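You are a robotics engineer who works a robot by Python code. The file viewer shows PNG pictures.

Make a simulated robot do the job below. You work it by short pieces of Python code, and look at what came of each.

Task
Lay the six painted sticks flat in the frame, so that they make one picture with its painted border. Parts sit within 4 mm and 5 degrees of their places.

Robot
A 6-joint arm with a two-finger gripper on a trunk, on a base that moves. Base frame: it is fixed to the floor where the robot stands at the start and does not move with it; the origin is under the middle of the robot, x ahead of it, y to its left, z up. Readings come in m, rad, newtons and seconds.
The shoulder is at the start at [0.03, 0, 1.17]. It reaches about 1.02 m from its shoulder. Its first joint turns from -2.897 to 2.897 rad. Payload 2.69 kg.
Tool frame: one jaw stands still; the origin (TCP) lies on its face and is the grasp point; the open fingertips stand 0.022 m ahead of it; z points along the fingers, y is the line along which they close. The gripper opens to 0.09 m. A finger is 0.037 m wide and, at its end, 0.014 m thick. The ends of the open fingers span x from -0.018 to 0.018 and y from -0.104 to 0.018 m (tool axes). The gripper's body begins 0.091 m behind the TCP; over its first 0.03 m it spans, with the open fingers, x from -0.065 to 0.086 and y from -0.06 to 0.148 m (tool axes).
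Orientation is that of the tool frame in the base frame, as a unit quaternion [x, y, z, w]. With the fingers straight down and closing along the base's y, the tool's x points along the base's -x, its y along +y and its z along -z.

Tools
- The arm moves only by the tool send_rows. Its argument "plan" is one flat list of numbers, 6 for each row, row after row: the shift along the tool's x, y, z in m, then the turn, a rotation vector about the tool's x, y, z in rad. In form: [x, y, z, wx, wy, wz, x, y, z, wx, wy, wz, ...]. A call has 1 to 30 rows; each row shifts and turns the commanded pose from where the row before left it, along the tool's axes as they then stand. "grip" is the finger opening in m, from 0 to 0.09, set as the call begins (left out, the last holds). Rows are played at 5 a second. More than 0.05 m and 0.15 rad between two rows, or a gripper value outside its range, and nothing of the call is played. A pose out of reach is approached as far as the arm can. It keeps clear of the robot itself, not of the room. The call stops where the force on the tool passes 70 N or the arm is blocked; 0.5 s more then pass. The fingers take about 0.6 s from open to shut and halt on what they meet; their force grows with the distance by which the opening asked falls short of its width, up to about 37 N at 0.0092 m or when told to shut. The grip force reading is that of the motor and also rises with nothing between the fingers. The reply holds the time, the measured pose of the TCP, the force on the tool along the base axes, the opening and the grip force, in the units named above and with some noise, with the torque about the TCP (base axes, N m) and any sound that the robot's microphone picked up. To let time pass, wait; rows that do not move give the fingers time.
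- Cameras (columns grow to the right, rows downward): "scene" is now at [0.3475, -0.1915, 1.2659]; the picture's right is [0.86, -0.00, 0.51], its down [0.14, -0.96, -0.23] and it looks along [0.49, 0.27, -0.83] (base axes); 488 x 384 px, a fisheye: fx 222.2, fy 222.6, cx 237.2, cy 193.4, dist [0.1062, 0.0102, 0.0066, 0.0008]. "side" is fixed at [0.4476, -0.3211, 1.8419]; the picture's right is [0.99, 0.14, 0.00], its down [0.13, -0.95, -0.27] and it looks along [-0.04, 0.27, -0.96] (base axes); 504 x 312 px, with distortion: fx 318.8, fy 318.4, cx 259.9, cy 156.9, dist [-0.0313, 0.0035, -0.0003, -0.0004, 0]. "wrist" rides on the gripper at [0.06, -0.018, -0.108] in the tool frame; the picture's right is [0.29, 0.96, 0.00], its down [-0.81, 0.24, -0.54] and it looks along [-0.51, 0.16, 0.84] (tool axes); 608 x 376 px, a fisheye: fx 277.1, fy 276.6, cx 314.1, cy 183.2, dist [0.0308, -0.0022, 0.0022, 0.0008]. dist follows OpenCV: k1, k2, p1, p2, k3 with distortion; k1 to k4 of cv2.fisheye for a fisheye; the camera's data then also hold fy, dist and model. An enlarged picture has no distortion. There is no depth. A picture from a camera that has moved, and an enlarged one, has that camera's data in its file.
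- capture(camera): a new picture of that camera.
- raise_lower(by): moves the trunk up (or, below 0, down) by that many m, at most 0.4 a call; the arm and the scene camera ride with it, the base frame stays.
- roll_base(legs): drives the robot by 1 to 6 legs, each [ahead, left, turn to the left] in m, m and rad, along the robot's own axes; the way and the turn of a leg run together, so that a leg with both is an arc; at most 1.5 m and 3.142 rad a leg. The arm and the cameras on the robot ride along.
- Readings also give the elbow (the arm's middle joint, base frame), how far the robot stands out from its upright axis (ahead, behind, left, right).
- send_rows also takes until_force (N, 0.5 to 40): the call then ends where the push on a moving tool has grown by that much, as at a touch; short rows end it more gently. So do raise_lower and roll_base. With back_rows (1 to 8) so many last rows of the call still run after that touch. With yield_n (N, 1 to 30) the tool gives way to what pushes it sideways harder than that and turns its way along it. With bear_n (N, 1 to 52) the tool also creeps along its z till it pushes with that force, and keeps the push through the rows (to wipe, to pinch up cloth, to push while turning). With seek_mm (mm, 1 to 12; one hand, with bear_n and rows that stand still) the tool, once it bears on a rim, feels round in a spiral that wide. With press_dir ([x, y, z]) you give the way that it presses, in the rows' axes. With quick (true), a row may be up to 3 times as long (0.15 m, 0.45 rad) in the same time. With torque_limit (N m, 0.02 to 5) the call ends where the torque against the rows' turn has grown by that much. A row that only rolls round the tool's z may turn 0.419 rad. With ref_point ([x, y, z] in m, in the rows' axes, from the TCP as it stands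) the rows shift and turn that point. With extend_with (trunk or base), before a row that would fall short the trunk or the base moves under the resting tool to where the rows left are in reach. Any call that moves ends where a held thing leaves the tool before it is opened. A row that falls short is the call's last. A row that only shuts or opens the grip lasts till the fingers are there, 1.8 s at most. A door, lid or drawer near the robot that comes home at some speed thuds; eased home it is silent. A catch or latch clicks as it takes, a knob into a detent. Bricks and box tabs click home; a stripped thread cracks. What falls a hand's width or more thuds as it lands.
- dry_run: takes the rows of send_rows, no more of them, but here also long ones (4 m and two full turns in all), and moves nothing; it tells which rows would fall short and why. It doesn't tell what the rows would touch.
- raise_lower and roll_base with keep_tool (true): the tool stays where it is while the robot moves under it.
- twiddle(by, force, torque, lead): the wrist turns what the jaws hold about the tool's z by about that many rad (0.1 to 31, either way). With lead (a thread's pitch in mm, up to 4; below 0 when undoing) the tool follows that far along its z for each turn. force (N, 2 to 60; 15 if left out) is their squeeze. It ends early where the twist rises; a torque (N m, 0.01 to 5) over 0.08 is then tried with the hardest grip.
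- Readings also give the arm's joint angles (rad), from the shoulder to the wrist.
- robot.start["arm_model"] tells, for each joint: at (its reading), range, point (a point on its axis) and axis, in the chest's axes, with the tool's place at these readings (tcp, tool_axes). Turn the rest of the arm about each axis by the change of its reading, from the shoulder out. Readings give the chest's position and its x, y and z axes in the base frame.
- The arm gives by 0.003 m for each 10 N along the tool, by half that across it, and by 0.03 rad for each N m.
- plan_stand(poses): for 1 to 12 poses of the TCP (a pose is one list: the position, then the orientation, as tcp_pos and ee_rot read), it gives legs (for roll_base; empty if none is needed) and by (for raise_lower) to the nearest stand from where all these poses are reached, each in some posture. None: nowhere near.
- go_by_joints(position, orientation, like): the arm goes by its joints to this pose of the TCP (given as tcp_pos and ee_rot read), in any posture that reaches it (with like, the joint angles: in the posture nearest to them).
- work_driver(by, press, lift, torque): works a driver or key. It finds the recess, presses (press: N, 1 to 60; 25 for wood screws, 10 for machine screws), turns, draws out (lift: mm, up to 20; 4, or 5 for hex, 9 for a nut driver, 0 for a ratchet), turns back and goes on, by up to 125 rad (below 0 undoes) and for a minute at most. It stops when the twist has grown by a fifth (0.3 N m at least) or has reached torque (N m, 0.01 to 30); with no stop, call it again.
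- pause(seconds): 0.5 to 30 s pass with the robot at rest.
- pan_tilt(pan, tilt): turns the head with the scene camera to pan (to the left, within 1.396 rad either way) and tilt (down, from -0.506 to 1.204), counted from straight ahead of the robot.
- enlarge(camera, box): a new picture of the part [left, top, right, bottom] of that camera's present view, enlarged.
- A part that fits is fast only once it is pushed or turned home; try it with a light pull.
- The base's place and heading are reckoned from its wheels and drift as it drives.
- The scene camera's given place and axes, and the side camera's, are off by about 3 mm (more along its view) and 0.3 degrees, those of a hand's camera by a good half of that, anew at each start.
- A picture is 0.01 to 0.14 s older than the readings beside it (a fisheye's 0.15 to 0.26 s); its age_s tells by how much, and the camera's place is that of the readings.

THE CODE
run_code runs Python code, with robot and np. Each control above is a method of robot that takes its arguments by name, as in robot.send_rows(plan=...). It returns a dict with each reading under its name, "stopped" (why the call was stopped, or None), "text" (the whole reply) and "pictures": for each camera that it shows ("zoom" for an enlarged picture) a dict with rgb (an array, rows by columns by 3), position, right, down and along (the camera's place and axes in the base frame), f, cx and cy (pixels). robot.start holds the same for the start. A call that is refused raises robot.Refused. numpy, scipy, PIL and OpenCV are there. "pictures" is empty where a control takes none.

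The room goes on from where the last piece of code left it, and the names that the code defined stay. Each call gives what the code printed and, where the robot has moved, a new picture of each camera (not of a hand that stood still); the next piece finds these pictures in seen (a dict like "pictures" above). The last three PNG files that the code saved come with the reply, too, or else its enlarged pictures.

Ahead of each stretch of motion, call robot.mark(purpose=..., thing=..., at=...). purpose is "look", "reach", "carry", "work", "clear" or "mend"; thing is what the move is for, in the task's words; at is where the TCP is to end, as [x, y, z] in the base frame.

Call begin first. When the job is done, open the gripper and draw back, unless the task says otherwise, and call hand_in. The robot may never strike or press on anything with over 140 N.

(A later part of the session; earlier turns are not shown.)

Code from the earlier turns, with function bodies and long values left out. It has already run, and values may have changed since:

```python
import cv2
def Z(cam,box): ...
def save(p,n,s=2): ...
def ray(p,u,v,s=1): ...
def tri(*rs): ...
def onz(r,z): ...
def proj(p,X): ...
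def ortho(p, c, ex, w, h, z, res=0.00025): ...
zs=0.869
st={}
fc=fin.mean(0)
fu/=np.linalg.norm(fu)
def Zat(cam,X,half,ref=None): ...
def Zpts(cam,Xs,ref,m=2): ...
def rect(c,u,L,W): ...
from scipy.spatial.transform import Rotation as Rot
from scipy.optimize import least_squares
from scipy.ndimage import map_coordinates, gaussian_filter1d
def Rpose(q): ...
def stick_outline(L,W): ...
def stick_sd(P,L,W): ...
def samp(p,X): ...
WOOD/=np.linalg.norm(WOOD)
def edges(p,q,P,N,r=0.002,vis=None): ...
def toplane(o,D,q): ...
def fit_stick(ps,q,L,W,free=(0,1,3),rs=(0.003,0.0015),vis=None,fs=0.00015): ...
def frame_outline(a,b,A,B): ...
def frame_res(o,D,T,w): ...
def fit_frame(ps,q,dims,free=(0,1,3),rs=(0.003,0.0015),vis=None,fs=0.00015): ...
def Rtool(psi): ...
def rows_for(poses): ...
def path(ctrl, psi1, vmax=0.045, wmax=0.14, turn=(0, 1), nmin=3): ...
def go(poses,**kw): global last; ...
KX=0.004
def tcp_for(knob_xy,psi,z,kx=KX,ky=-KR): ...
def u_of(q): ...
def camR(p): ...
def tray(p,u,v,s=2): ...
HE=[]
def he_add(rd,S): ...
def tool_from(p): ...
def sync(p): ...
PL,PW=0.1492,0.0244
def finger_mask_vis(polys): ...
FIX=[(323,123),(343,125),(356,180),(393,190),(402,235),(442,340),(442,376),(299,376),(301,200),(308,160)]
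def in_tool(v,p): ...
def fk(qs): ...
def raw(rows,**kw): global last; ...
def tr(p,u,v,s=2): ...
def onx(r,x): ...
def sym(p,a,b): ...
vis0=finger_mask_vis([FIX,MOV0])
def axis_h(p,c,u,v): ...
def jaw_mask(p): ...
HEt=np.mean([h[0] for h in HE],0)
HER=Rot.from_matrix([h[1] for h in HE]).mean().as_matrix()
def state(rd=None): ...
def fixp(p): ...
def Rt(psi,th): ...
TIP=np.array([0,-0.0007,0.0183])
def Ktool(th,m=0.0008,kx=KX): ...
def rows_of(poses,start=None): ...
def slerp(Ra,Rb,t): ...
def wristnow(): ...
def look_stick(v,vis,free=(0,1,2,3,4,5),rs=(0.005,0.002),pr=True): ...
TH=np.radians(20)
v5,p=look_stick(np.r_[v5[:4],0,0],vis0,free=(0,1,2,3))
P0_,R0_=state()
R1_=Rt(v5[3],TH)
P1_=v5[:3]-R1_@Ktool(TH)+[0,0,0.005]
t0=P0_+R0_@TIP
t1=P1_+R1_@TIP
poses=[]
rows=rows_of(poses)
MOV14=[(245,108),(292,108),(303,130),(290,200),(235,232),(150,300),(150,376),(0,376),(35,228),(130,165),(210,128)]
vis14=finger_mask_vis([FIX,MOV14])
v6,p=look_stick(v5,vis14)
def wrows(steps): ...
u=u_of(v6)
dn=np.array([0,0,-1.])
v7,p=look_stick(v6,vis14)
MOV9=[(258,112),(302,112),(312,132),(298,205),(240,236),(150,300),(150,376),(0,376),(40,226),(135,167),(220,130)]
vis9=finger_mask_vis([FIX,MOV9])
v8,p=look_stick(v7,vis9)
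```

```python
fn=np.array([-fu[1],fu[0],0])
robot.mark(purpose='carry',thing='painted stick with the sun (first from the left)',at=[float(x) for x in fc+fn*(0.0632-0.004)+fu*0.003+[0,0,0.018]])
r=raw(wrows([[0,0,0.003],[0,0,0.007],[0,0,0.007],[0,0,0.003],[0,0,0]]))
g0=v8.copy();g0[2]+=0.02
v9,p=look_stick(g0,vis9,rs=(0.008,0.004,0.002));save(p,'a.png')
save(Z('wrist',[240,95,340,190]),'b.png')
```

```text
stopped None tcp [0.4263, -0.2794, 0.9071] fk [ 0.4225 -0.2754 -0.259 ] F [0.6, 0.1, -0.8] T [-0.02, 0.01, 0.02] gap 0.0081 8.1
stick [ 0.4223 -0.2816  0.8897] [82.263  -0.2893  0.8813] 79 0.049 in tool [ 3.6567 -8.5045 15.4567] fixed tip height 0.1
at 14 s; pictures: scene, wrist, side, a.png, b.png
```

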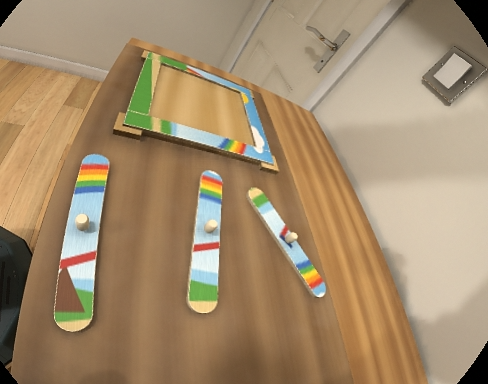

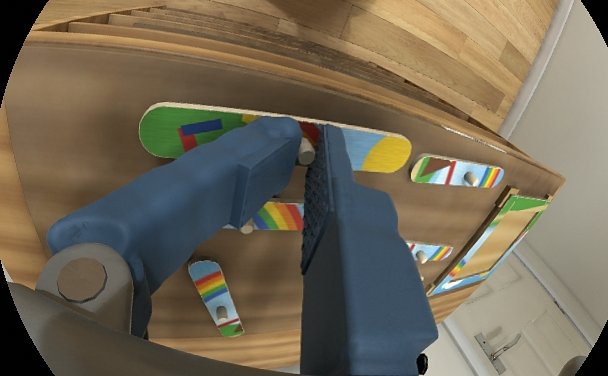

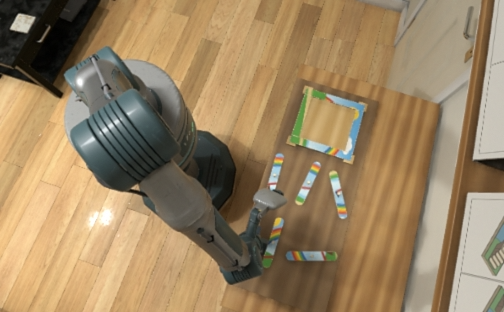

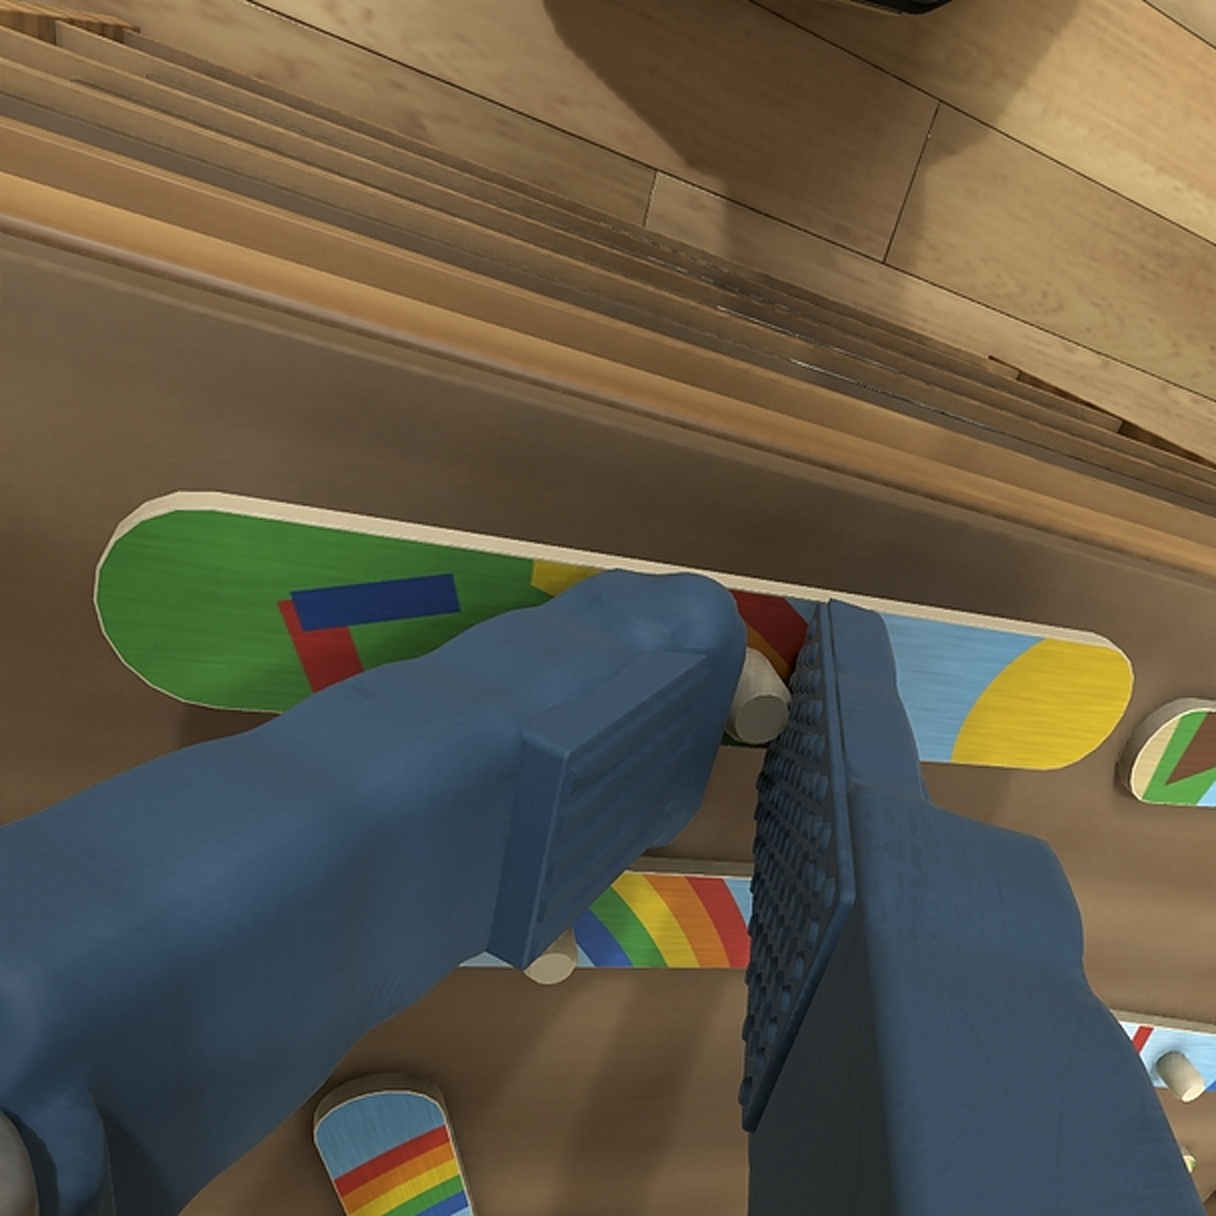

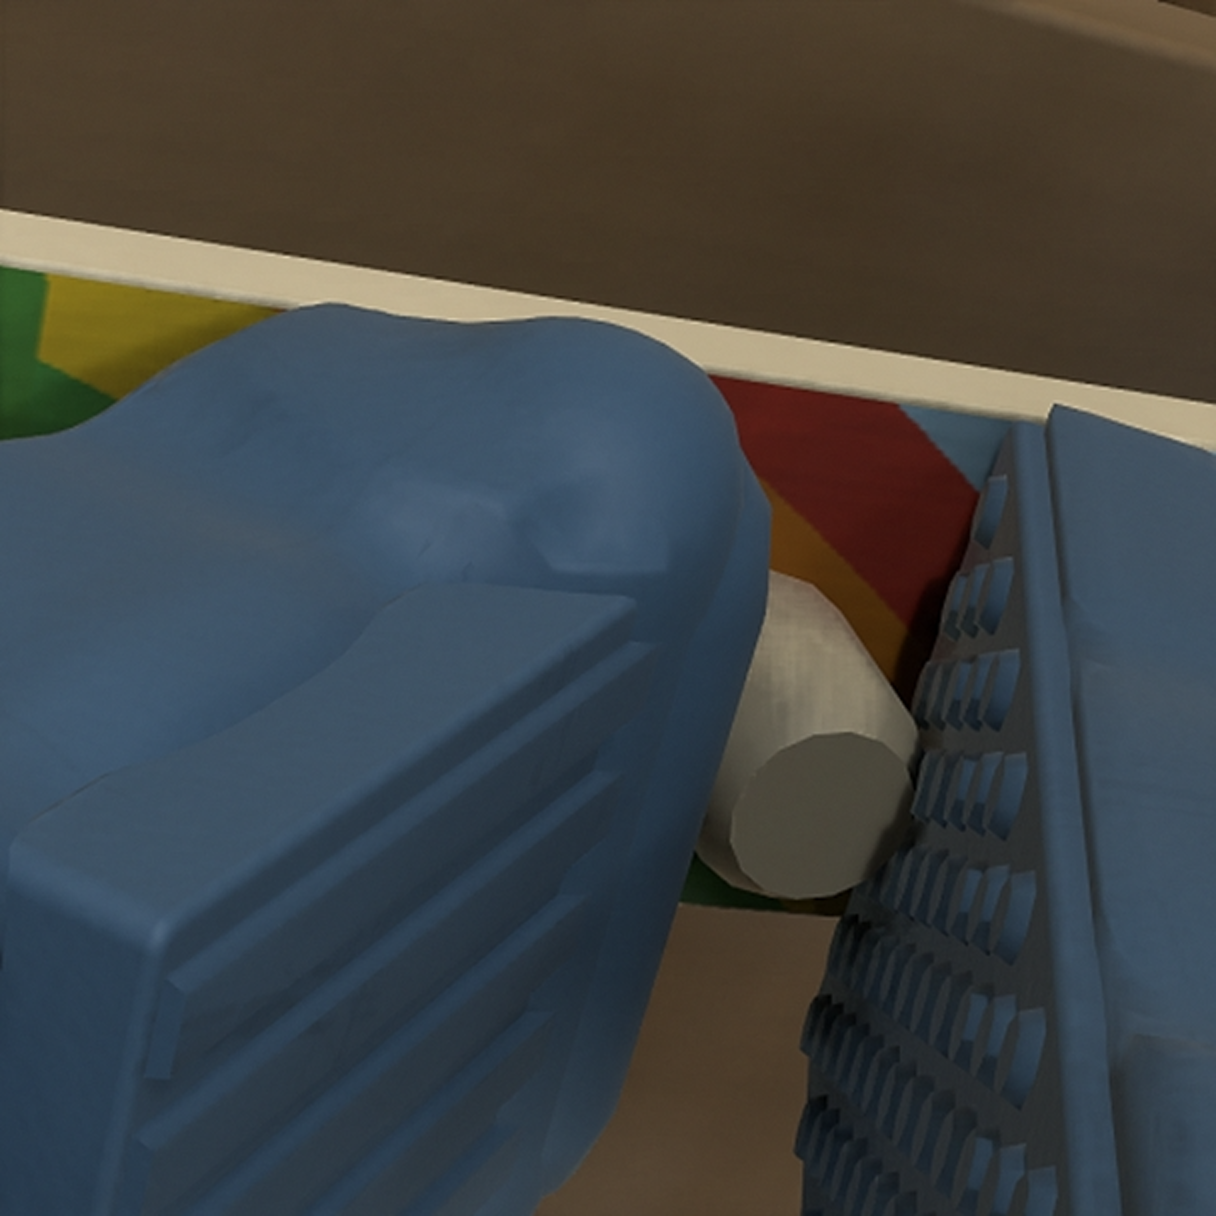

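```python
from scipy.special import comb
FD=[0.15285,0.15285,0.2006,0.2006]
S=wristnow();pf=fixp(Zpts('wrist',rect(fc,fu,0.2,0.2),S))
vf,n,e,_=fit_frame([pf],[*fc,np.radians(-10.4)],FD,free=(0,1,2,3),rs=(0.008,0.005,0.003),vis=vis9);print('frame',vf[:3],np.degrees(vf[3]),n,e)
def yaw_of(R): return np.arctan2(-R[0,0],R[1,0])
def Rz(a): return Rot.from_rotvec([0,0,a]).as_matrix()
def arc(P1,R1,dpsi=None,up0=0.05,up1=0.05,vmax=0.045,wmax=0.135,turn=(0.05,0.92),ein=(0.25,0.6),eout=(0.08,0.25,0.6),hold=1,d0=None,d1=None):
    P0,R0=state();P1=np.array(P1)
    d=(yaw_of(R1)-yaw_of(R0)+np.pi)%(2*np.pi)-np.pi
    if dpsi is not None: d+=2*np.pi*np.round((dpsi-d)/(2*np.pi))
    Rb=Rz(-d)@R1
    a=np.array([0,0,up0]) if d0 is None else np.array(d0);b=np.array([0,0,up1]) if d1 is None else np.array(d1)
    C=np.array([P0,P0+0.7*a,P0+a,P1+b,P1+0.7*b,P1]);n=5;t=np.linspace(0,1,800)
    B=sum(comb(n,i)*((1-t)**(n-i)*t**i)[:,None]*C[i] for i in range(n+1))
    s=np.r_[0,np.cumsum(np.linalg.norm(np.diff(B,axis=0),axis=1))]
    x=np.clip((s/s[-1]-turn[0])/(turn[1]-turn[0]),0,1);x=0.6*x+0.4*x*x*(3-2*x)
    ang=np.hypot(d,np.linalg.norm(Rot.from_matrix(R0.T@Rb).as_rotvec()))
    cost=np.r_[0,np.cumsum(np.maximum(np.diff(s)/vmax,np.diff(x)*ang/wmax)+1e-9)]
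    m=max(0,int(np.ceil(cost[-1]-sum(ein)-sum(eout))))
    w=np.r_[ein,np.ones(m),eout[::-1]];c=np.cumsum(w)/w.sum()*cost[-1];out=[]
    for ci in c:
        xi=np.interp(ci,cost,x)
        out.append((np.array([np.interp(ci,cost,B[:,j]) for j in range(3)]),Rz(d*xi)@slerp(R0,Rb,xi)))
    return out+[out[-1]]*hold
def held_of(v):
    P,R=state();return R.T@(v[:3]-P),R.T@Rpose(v[:6])
def tool_for(held,c,Rs):
    R=Rs@held[1].T;return np.array(c)-R@held[0],R
def held_now(held):
    P,R=state();e=Rot.from_matrix(R@held[1]).as_euler('ZYX');return np.r_[P+R@held[0],e[0],e[2],e[1]]
held=held_of(v9)
FR=np.array([0.6137,0.0930,0.8745,np.radians(-10.45),0,0])
def slot(v,off,h=0,a=0): return v[:3]+Rpose(v[:6])@np.array([a,off,h])
P1_,R1_=tool_for(held,slot(FR,0.061,0.014),Rpose(FR))
poses=arc(P1_,R1_,up0=0.035,up1=0.035)
rows=rows_of(poses)
for P,R in poses:print(P,round(np.degrees(yaw_of(R)),1))
print(robot.dry_run(plan=[float(x) for x in rows.ravel()])['text'])
```

```text
frame [0.6142 0.0911 0.8762] -10.473350687757346 282 0.23172291094426117
[ 0.4277 -0.2764  0.9173] 82.4
[ 0.4382 -0.2539  0.9263] 80.6
[ 0.4565 -0.2148  0.9314] 73.3
[ 0.4723 -0.181   0.9337] 65.7
[ 0.4864 -0.1508  0.9349] 58.0
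[ 0.4997 -0.1225  0.9356] 50.4
[ 0.5124 -0.0953  0.936 ] 42.7
[ 0.5249 -0.0685  0.9361] 35.1
[ 0.5374 -0.0417  0.9359] 27.5
[ 0.5502 -0.0143  0.9355] 19.8
[0.5636 0.0143 0.9347] 12.2
[0.5781 0.0453 0.9333] 4.5
[0.5946 0.0805 0.931 ] -3.1
[0.6132 0.1203 0.9259] -10.0
[0.6239 0.1433 0.9183] -10.3
[0.6265 0.1488 0.9095] -10.3
[0.6265 0.1489 0.9059] -10.3
[0.6265 0.1489 0.9059] -10.3
every row is in reach
at 14 s; pictures: scene, wrist, side, 101_zoom.png
```

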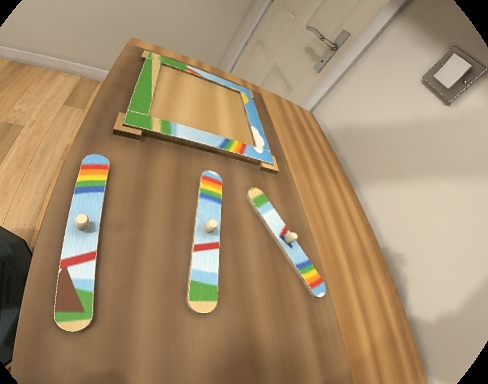

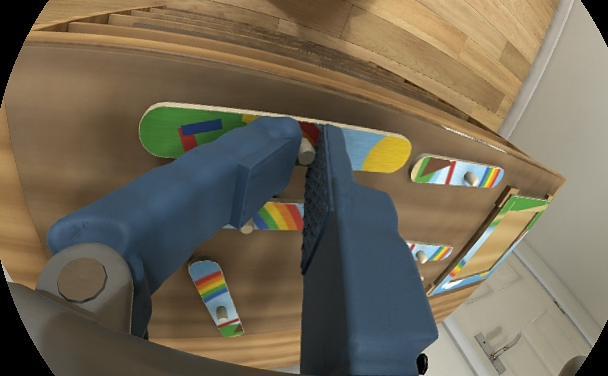

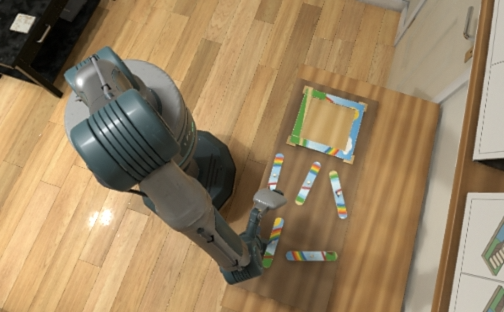

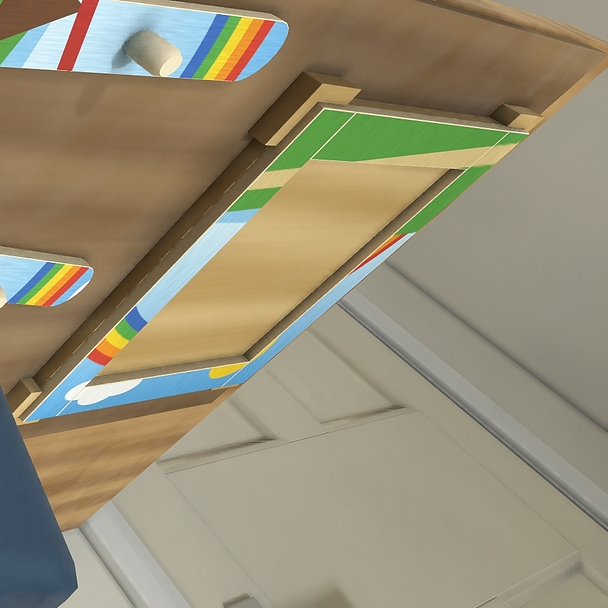

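```python
r=raw(rows)
vs,ps=look_stick(held_now(held),vis9,rs=(0.003,0.0015))
def not_behind(vs,vis):
    def f(p,X):
        D=X.reshape(-1,3)-p['position'];ok=np.ones(len(D),bool)
        for dz in(0,-0.005):
            w=vs[:6].copy();w[2]+=dz
            hit=stick_sd(toplane(p['position'],D,w),0.15,0.025)<0.0003
            ok&=~(hit&(X.reshape(-1,3)[:,2]<w[2]))
        return ok.reshape(X.shape[:-1])&vis(p,X)
    return f
def look_frame(v,vis,free=(0,1,2,3,4,5),rs=(0.006,0.003,0.0015)):
    S=wristnow();pp=[]
    for a in(-1,1):
        for b in(-1,1):
            pp.append(fixp(Zpts('wrist',rect(slot(v,b*0.05,0,a*0.05),u_of(v),0.108,0.108),S,0)))
    w,n,e,_=fit_frame(pp,v[:6],FD,free=(0,1,2,3),rs=rs[:1],vis=vis)
    w,n,e,obs=fit_frame(pp,w[:6],FD,free=free,rs=rs[1:],vis=vis)
    print('frame',w[:3],np.degrees(w[3:6]),w[6:]*1000,n,round(e,3))
    return w,pp,obs
def rel(vs,vf):
    Rf=Rpose(vf[:6]);print('stick in frame mm',1000*Rf.T@(vs[:3]-vf[:3]),'yaw,pitch,roll',Rot.from_matrix(Rf.T@Rpose(vs[:6])).as_euler('ZYX',degrees=True))
vf,pp,obs=look_frame(FR,not_behind(vs,vis9));rel(vs,vf)
for o,D,T in obs:
    rr=frame_res(o,D,T,vf)*1000
    print({tuple(int(x) for x in t):(int((T==t).all(1).sum()),round(float(np.median(rr[(T==t).all(1)])),2)) for t in np.unique(T,axis=0)})
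save(ps,'a.png');save(np.vstack([np.hstack([pp[1]['rgb'],pp[3]['rgb']]),np.hstack([pp[0]['rgb'],pp[2]['rgb']])]),'b.png',1)
```

```text
stopped None tcp [0.629, 0.1486, 0.9062] fk [ 0.6241  0.1476 -0.2611] F [-0.7, -0.8, 0.0] T [0.0, -0.03, 0.04] gap 0.0076 7.5
stick [0.6269 0.1542 0.892 ] [-9.7299  0.244   4.7821] 50 0.09 in tool [ 5.1094 -7.8835 12.2065] fixed tip height -2.39
frame [0.6132 0.0957 0.8756] [-10.4511  -0.0233  -0.0725] [152.85 152.85 200.6  200.6 ] 176 0.053
stick in frame mm [ 2.8898 59.9311 16.3807] yaw,pitch,roll [0.7233 4.8542 0.2683]
{(0, -1, 2): (5, -0.05), (1, -1, 1): (23, -0.2), (1, -1, 3): (19, 0.1)}
{(0, -1, 2): (15, 0.03), (1, 1, 1): (10, -0.11), (1, 1, 3): (19, 0.03)}
{(0, 1, 0): (1, 0.01), (1, -1, 1): (15, -0.01), (1, -1, 3): (12, 0.05)}
{(0, 1, 0): (3, 0.02), (0, 1, 2): (15, 0.0), (1, 1, 1): (14, 0.05), (1, 1, 3): (25, -0.04)}
at 19 s; pictures: scene, wrist, side, a.png, b.png
```

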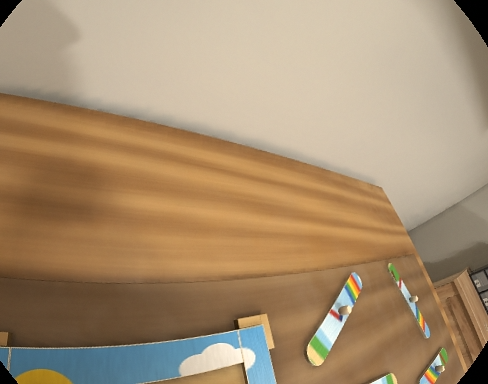

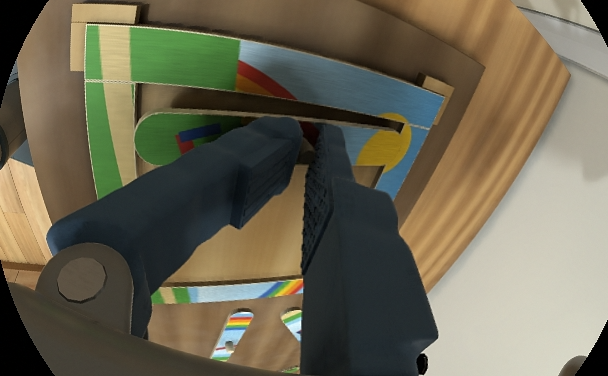

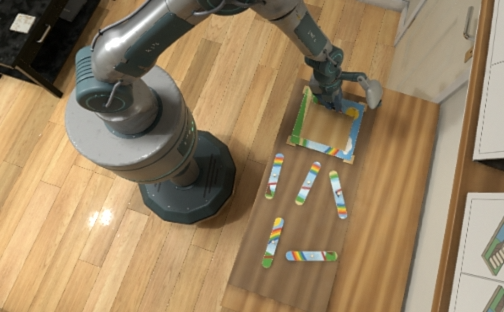

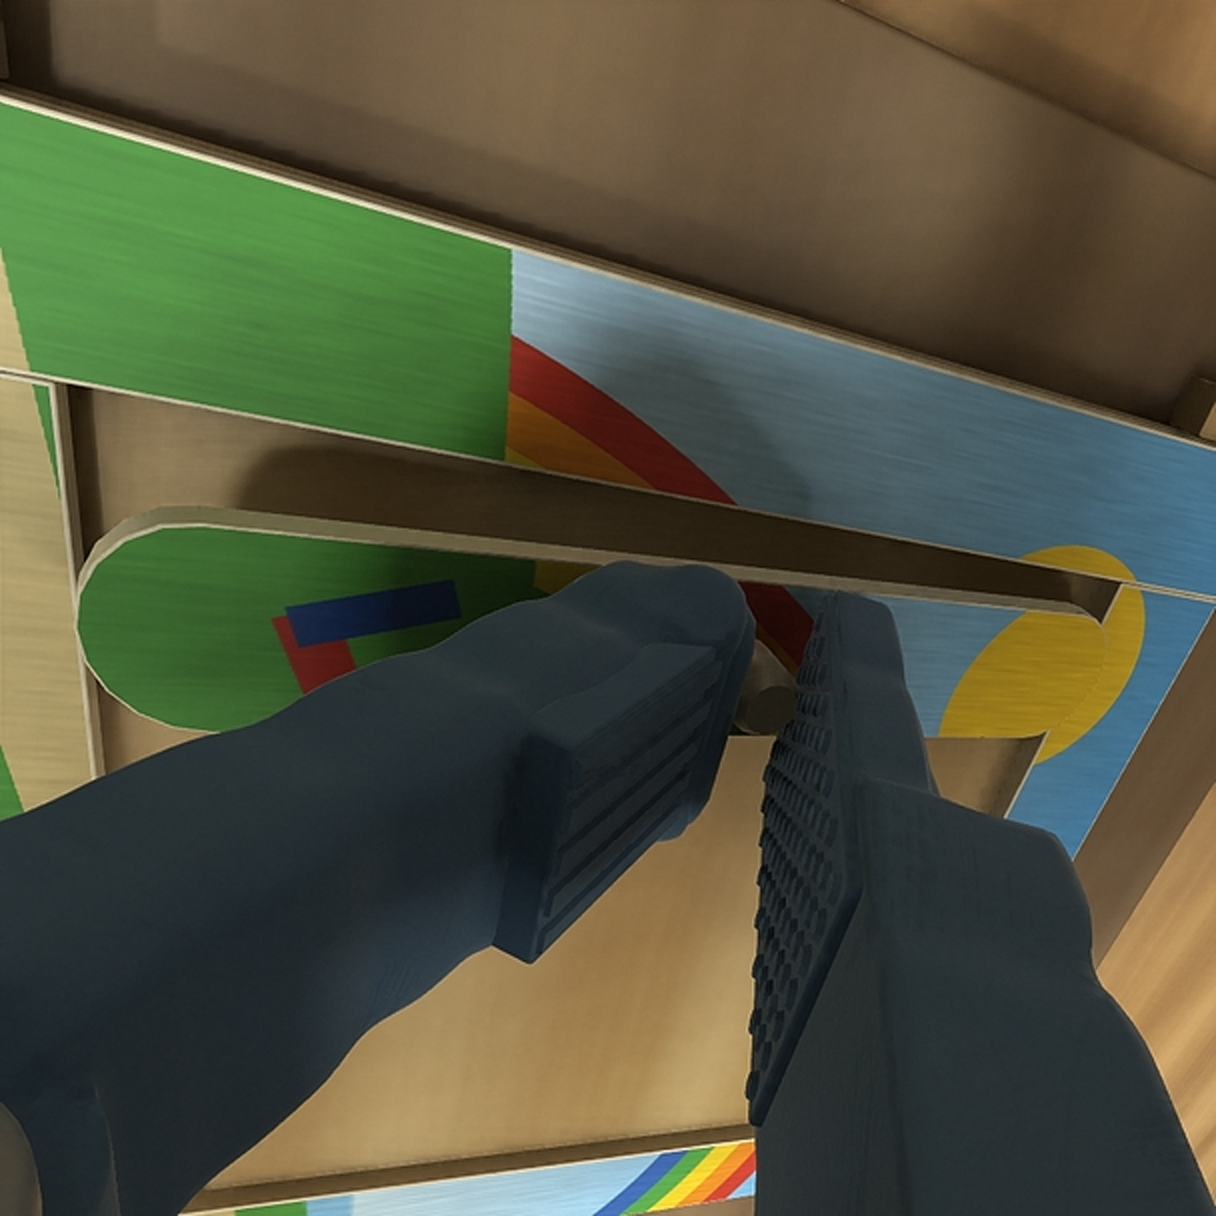

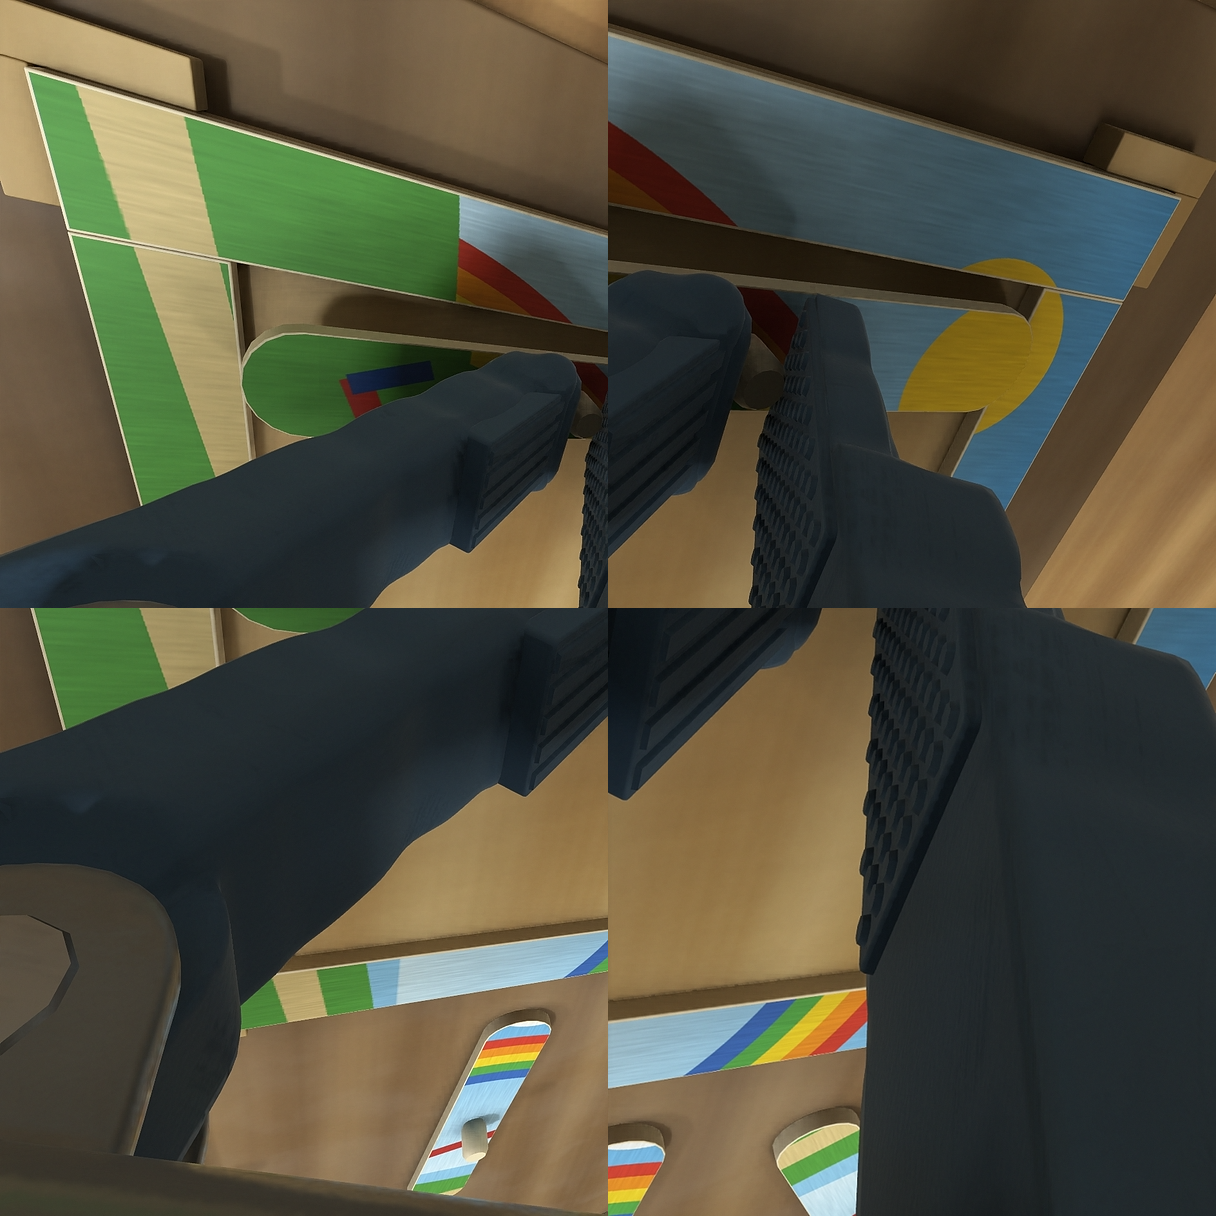

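```python
def chroma(c):
    c=c+6.;return c/c.sum(-1,keepdims=True)
tims=[]
for k in 'DEFABC':
    s=st[k]
    v,n,e,_=fit_stick([s['sc0']],s['qsc0'][:4],0.1491,0.0244,free=(0,1,3),rs=(0.002,0.002));s['qt']=v
    res=0.0002;u=u_of(v)
    T=ortho(s['sc0'],v[:2],u[:2],0.156,0.03,zs,res)
    ch=cv2.GaussianBlur(chroma(T.astype(np.float32)),(0,0),1.5)
    gx=cv2.Sobel(ch,-1,1,0)/8;gy=-cv2.Sobel(ch,-1,0,1)/8
    Jxx,Jyy,Jxy=[cv2.GaussianBlur(a.sum(-1),(0,0),1.5) for a in(gx*gx,gy*gy,gx*gy)]
    mag=np.sqrt(Jxx+Jyy);coh=np.hypot(Jxx-Jyy,2*Jxy)/(Jxx+Jyy+1e-12);an=0.5*np.arctan2(2*Jxy,Jxx-Jyy)
    H,W=mag.shape;A_,B_=np.meshgrid((np.arange(W)-(W-1)/2)*res,-(np.arange(H)-(H-1)/2)*res)
    Pp=np.stack([A_,B_],-1);ok=(stick_sd(Pp.reshape(-1,2),PL,PW).reshape(H,W)<-0.002)&(mag>0.008)&(coh>0.95)
    kt=toplane(s['sc0']['position'],(v[:3]+[0,0,0.013]-s['sc0']['position'])[None],v[:6])[0]
    for t in np.linspace(0,1,6): ok&=np.linalg.norm(Pp-kt*t,axis=-1)>0.0075
    pts=[];ns=[];cs=[];R=Rpose(v[:6]);t=np.linspace(-0.0015,0.0015,31)
    for i in np.argsort(-mag[ok]):
        P=Pp[ok][i]
        if pts and np.min(np.linalg.norm(np.array(pts)-P,axis=1))<0.0018:continue
        a=an[ok][i];N=np.array([np.cos(a),np.sin(a)])
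        c,_=samp(s['sc0'],v[:3]+(P+t[:,None]*N)@R[:,:2].T)
        c0,c1=c[:5].mean(0),c[-5:].mean(0)
        if np.linalg.norm(chroma(c1)-chroma(c0))<0.08:continue
        sg=(c-c0)@(c1-c0)/np.sum((c1-c0)**2);j=np.argmax(sg>0.5)
        if j<8 or j>22:continue
        pts.append(P+N*np.interp(0.5,sg[j-1:j+1],t[j-1:j+1]));ns.append(N);cs.append((chroma(c0),chroma(c1)))
    s['tP'],s['tN'],s['tC']=np.array(pts)*PL/0.1491,np.array(ns),np.array(cs)
    T=cv2.resize(T,None,fx=1.5,fy=1.5)
    for P in list(pts)+list(stick_outline(0.1491,0.0244)[0]):
        cv2.circle(T,(int(round((P[0]/res+W/2)*1.5-.5)),int(round((-P[1]/res+H/2)*1.5-.5))),1,(0,0,0),-1)
    tims.append(T);print(k,len(pts),v[:4])
save(np.vstack(tims),'a.png',1)
def inner_edges(p,q,s,r,vis):
    R=Rpose(q);t=np.linspace(-r,r,int(r/0.00005)//2*2+1);P,N=s['tP'],s['tN']
    X=np.array(q[:3])+(P[:,None]+t[None,:,None]*N[:,None])@R[:,:2].T
    c,ok=samp(p,X)
    if vis is not None: ok&=vis(p,X)
    ch=chroma(c);out=[];idx=[];h=6
    for i in range(len(P)):
        if not ok[i].all():continue
        a,b=s['tC'][i];d=b-a;m=np.linalg.norm(d)
        ea=np.linalg.norm(ch[i]-a,axis=1);eb=np.linalg.norm(ch[i]-b,axis=1)
        sc=gaussian_filter1d(ea[:-2*h]+eb[2*h:],3);j=int(np.argmin(sc))
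        if sc[j]>0.8*m:continue
        c0=c[i,max(0,j-1):j+2].mean(0);c1=c[i,j+2*h-1:j+2*h+2].mean(0)
        if (chroma(c1)-chroma(c0))@d<0.4*m*m:continue
        sg=(c[i,j:j+2*h+1]-c0)@(c1-c0)/np.sum((c1-c0)**2);jj=np.argmax(sg>0.5)
        if jj<2 or jj>2*h-1:continue
        f=(0.5-sg[jj-1])/(sg[jj]-sg[jj-1]);out.append(X[i,j+jj-1]*(1-f)+X[i,j+jj]*f);idx.append(i)
    if not out:return np.zeros((0,3)),np.zeros(0,int)
    D=np.array(out)-p['position'];return D/np.linalg.norm(D,axis=1)[:,None],np.array(idx)
def edges(p,q,P,N,r=0.002,vis=None):
    R=Rpose(q);t=np.linspace(-r,r,61)
    X=np.array(q[:3])+(P[:,None,:]+t[None,:,None]*N[:,None,:])@R[:,:2].T
    c,ok=samp(p,X);out=[];idx=[]
    if vis is not None: ok=ok&vis(p,X)
    d=c-(c@WOOD)[...,None]*WOOD
    for i in range(len(P)):
        if not ok[i].all():continue
        d0=d[i,:8].mean(0);m=np.linalg.norm(d0)
        if m<max(14,0.13*np.linalg.norm(c[i,:8].mean(0))):continue
        s=d[i]@d0/m/m
        j=np.where(s<0.55)[0]
        if len(j)==0 or j[0]<10 or j[0]>55:continue
        j=j[0]
        if np.linalg.norm(d[i,j:],axis=1).min()>0.5*m:continue
        f=(s[j-1]-0.55)/(s[j-1]-s[j]);out.append(X[i,j-1]*(1-f)+X[i,j]*f);idx.append(i)
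    if not out: return np.zeros((0,3)),np.array(idx,int)
    D=np.array(out)-p['position']
    return D/np.linalg.norm(D,axis=1)[:,None],np.array(idx)
def fit2(ps,k,q,free=(0,1,2,3,4,5),rs=(0.006,0.003,0.0015,0.0015),vis=None):
    s=st[k];v=np.array(list(q[:6])+[0]*(6-len(q[:6])),float);P,N=stick_outline(PL,PW);v0=v.copy()
    for it,r in enumerate(rs):
        fr=[i for i in free if i!=4 or it>1]
        ob=[(p['position'],edges(p,v,P,N,r,vis)[0],*inner_edges(p,v,s,r,vis)) for p in ps]
        def res(x):
            w=v.copy();w[fr]=x;o_=[]
            for o,D,Di,ii in ob:
                o_+=[stick_sd(toplane(o,D,w),PL,PW),((toplane(o,Di,w)-s['tP'][ii])*s['tN'][ii]).sum(1)]
            return np.concatenate(o_)
        so=least_squares(res,v[fr],loss='soft_l1',f_scale=0.00015,x_scale=0.001)
        so=least_squares(res,so.x,loss='cauchy',f_scale=0.0002,x_scale=0.001);v[fr]=so.x
    return v,(sum(len(o[1]) for o in ob),sum(len(o[2]) for o in ob)),round(1000*np.median(np.abs(so.fun)),3)
def show(k,w,p,n,e):
    K=p['R'].T@(w[:3]-p['P']);nrm=p['R'].T@Rpose(w[:6])[:,2]
    print(k,w[:3],'yaw,roll,pitch',np.degrees(w[3:6]),n,e,'in tool',K*1000,'tip h',round(1000*((TIP+[K[0],0,0]-K)@nrm),2),'lean',round(np.degrees(np.arctan2(nrm[1],-nrm[2])),2))
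vs,n,e=fit2([ps,pp[1],pp[3]],'D',held_now(held),vis=vis9);show('D',vs,ps,n,e);rel(vs,vf)
w,n,e=fit2([p],'D',v9,vis=vis9);show('D before',w,p,n,e)
vf,n,e,_=fit_frame(pp,vf[:6],FD,free=(0,1,2,3,4,5),rs=(0.0015,),vis=not_behind(vs,vis9));print(vf,n,e);rel(vs,vf)
vg,n,e,_=fit_frame(pp,vf[:6],FD,free=(0,1,2,3,4,5,6,7,8),rs=(0.0015,),vis=not_behind(vs,vis9));print(vg[:6],vg[6:]*1000,n,e);rel(vs,vg)
```

```text
D 123 [ 0.4245 -0.2856  0.869   1.4491]
E 114 [ 0.4882 -0.3039  0.869   1.4042]
F 109 [ 0.6053 -0.3263  0.869  -3.0049]
A 115 [ 0.4651 -0.1046  0.869   1.4508]
B 104 [ 0.5714 -0.1121  0.869   1.2459]
C 107 [ 0.6665 -0.1334  0.869  -1.2524]
D [0.6265 0.1538 0.8912] yaw,roll,pitch [-9.3225 -0.4782  3.8502] (122, 29) 0.08 in tool [ 4.6327 -8.5035 12.8648] tip h -1.69 lean 24.65
stick in frame mm [ 2.5441 59.4538 15.5454] yaw,pitch,roll [ 1.1303  3.9221 -0.4534]
D before [ 0.4224 -0.2817  0.8896] yaw,roll,pitch [82.3251  0.0272  0.7293] (65, 33) 0.06 in tool [ 3.589  -8.6184 15.4979] tip h 0.16 lean 20.57
[ 0.6132  0.0958  0.8756 -0.1825 -0.0006 -0.0013  0.1529  0.1529  0.2006  0.2006] 201 0.061961074709349084
stick in frame mm [ 2.5435 59.4315 15.5597] yaw,pitch,roll [ 1.1364  3.9241 -0.4421]
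[ 0.6134  0.0956  0.8753 -0.1827 -0.0034 -0.0011] [153.3038 152.7447 201.3224 200.6   ] 201 0.05593072206827587
stick in frame mm [ 2.3497 59.4725 16.0276] yaw,pitch,roll [ 1.1602  3.9086 -0.2816]
at 19 s; pictures: a.png
```

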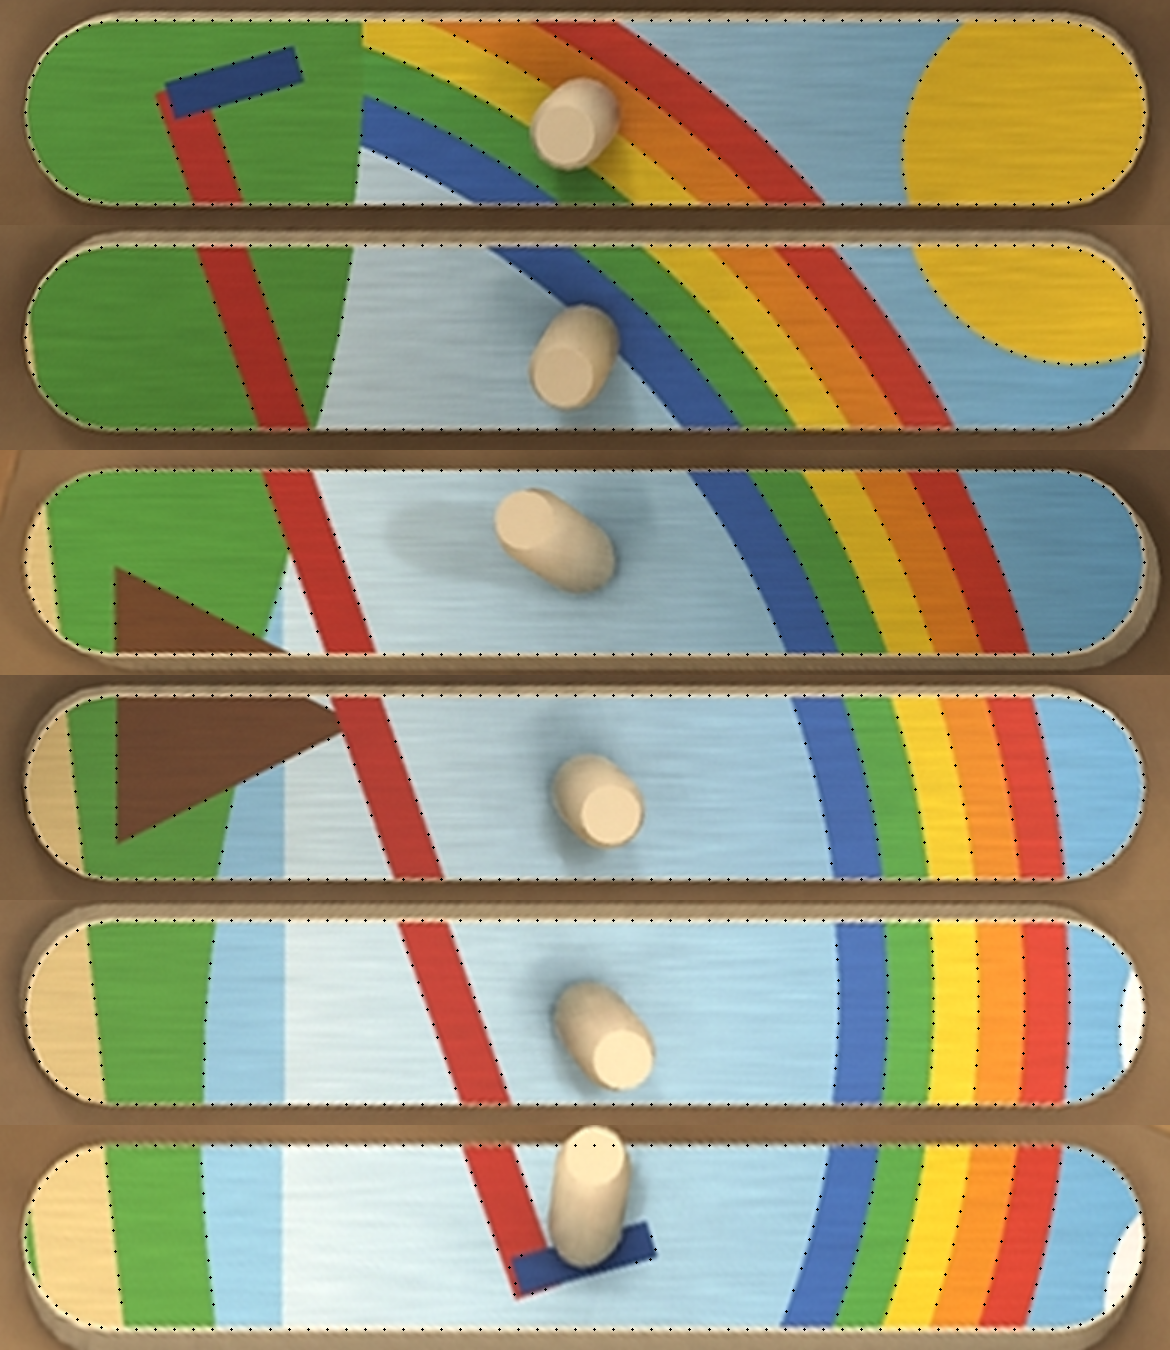

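```python
def overlay(p,k,v,vf=None,s=2,gain=1.0):
    im=cv2.resize(np.clip(p['rgb']*gain,0,255).astype(np.uint8),None,fx=s,fy=s,interpolation=cv2.INTER_CUBIC)
    def dots(P,v,col):
        for u_,v_ in (proj(p,v[:3]+P@Rpose(v[:6])[:,:2].T)+.5)*s-.5:
            if 0<=u_<im.shape[1] and 0<=v_<im.shape[0]:cv2.circle(im,(int(round(u_)),int(round(v_))),1,col,-1)
    dots(np.vstack([st[k]['tP'],stick_outline(PL,PW)[0]]),v,(255,0,255))
    if vf is not None:dots(frame_outline(*vf[6:])[0],vf,(255,0,0))
    return im
save(overlay(ps,'D',vs,vf,gain=1.6)[350:850],'a.png',1)
save(overlay(pp[3],'D',vs,vf,gain=1.6),'b.png',1)
save(overlay(p,'D',w,None,gain=1.3)[350:850],'c.png',1)
```

```text
at 19 s; pictures: a.png, b.png, c.png
```

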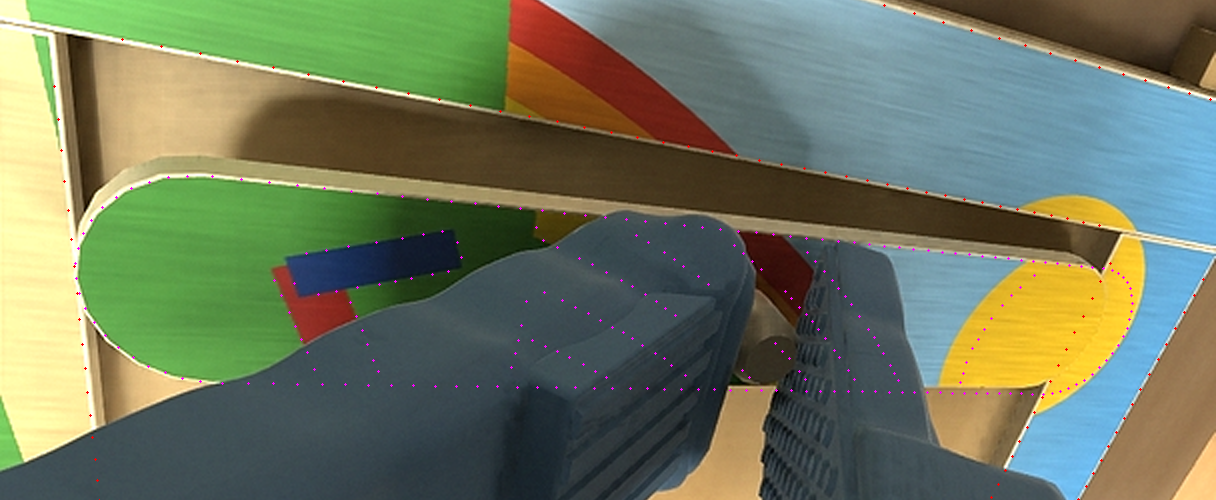

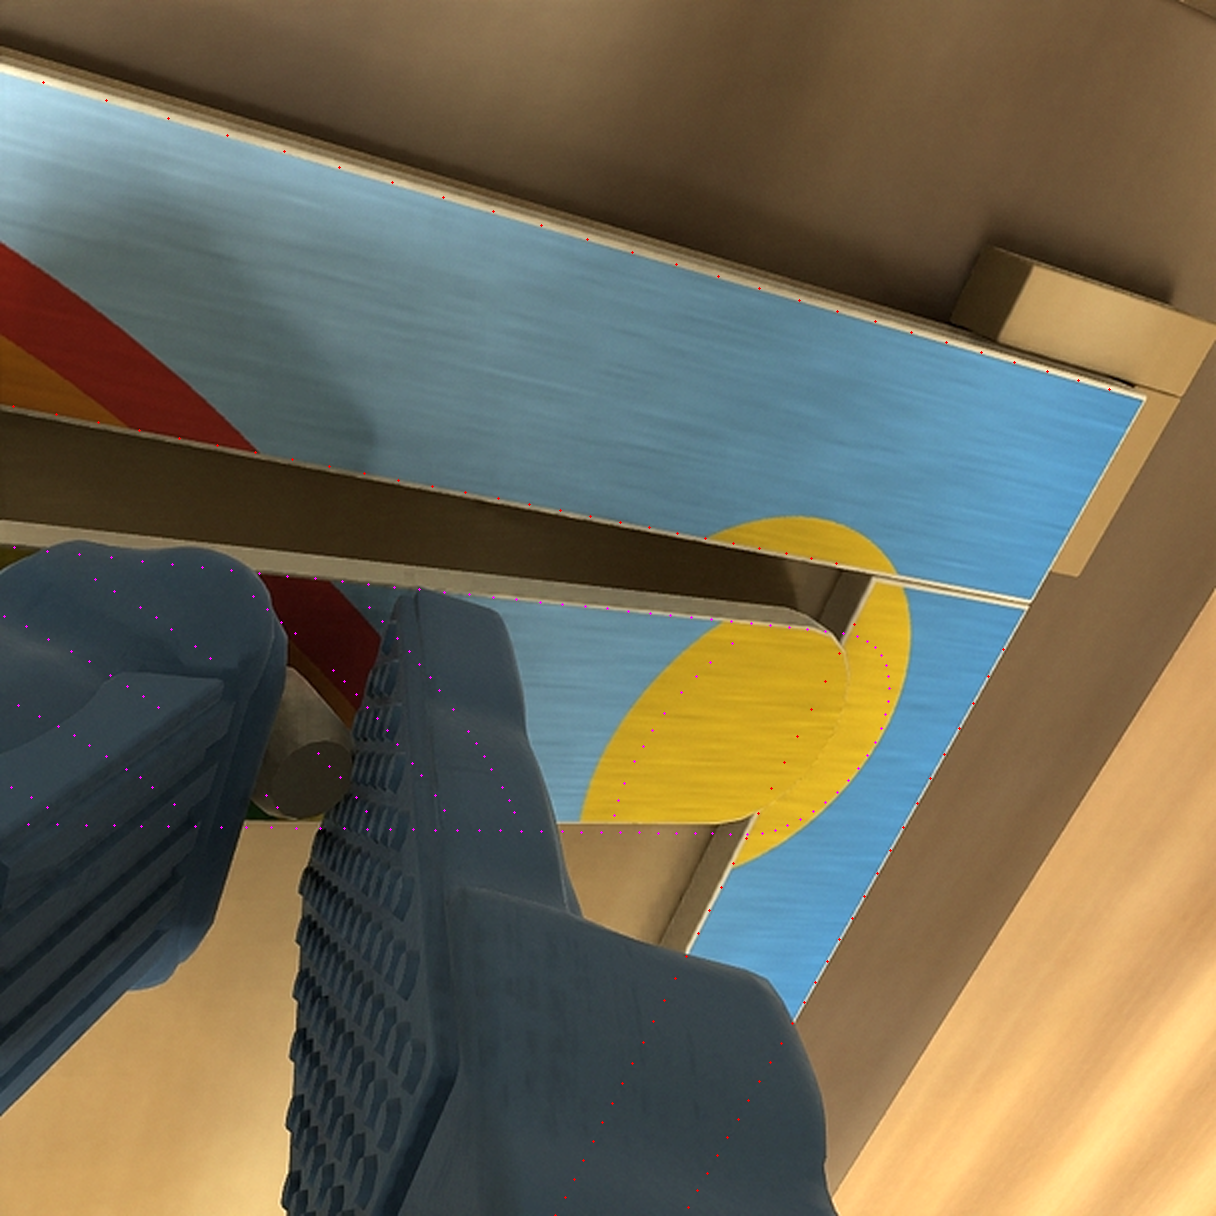

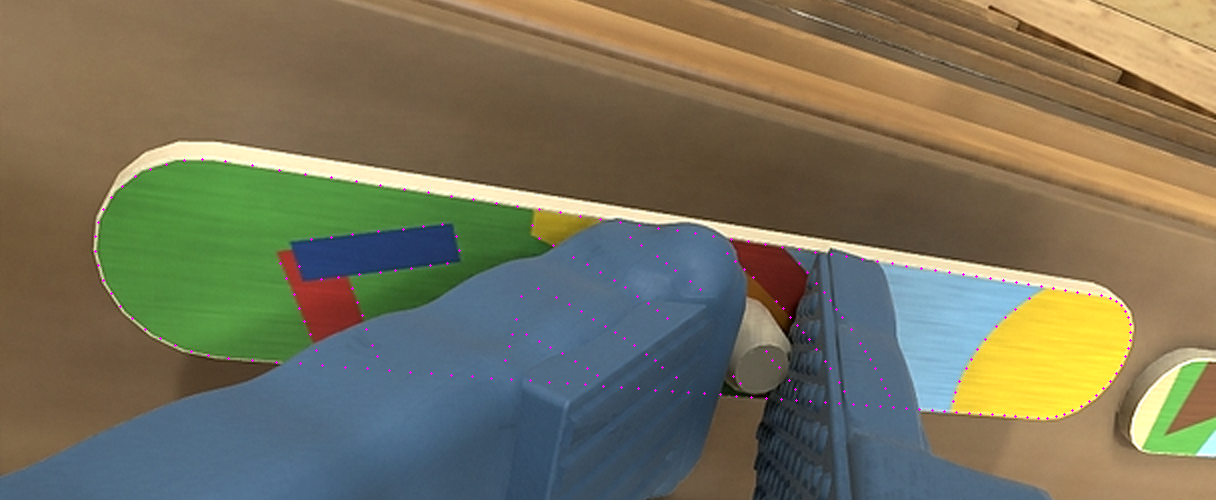

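```python
def fit_held(ps,k,q,vis,pitches=(0,2,4,6,8)):
    best=None
    for a in pitches:
        q0=np.array(q[:6]);q0[5]+=np.radians(a)
        v,n,e=fit2(ps,k,q0,vis=vis,rs=(0.003,0.002,0.0015,0.0015))
        sc=n[0]+2*n[1]-e*300
        if best is None or sc>best[0]:best=(sc,v,n,e)
    return best[1:]
vs,n,e=fit_held([ps,pp[1],pp[3]],'D',held_now(held),vis9);show('D',vs,ps,n,e)
vf,n,e,_=fit_frame(pp,vf[:6],FD,free=(0,1,2,3,4,5),rs=(0.0015,),vis=not_behind(vs,vis9));print(vf,n,e);rel(vs,vf)
save(overlay(ps,'D',vs,vf,gain=1.6)[350:850],'a.png',1)
zz_=Z('wrist',[240,95,340,190]);save(np.clip(zz_['rgb']*2.0,0,255).astype(np.uint8),'b.png')
```

```text
D [0.6261 0.1528 0.8883] yaw,roll,pitch [-10.3095   0.3452   6.3097] (123, 53) 0.052 in tool [ 3.5653 -9.7147 15.4263] tip h 1.55 lean 27.12
[ 0.6132  0.0958  0.8756 -0.1826 -0.0005 -0.0012  0.1529  0.1529  0.2006  0.2006] 203 0.0603006686576979
stick in frame mm [ 2.3091 58.3639 12.7252] yaw,pitch,roll [0.1536 6.3783 0.3764]
at 19 s; pictures: a.png, b.png
```

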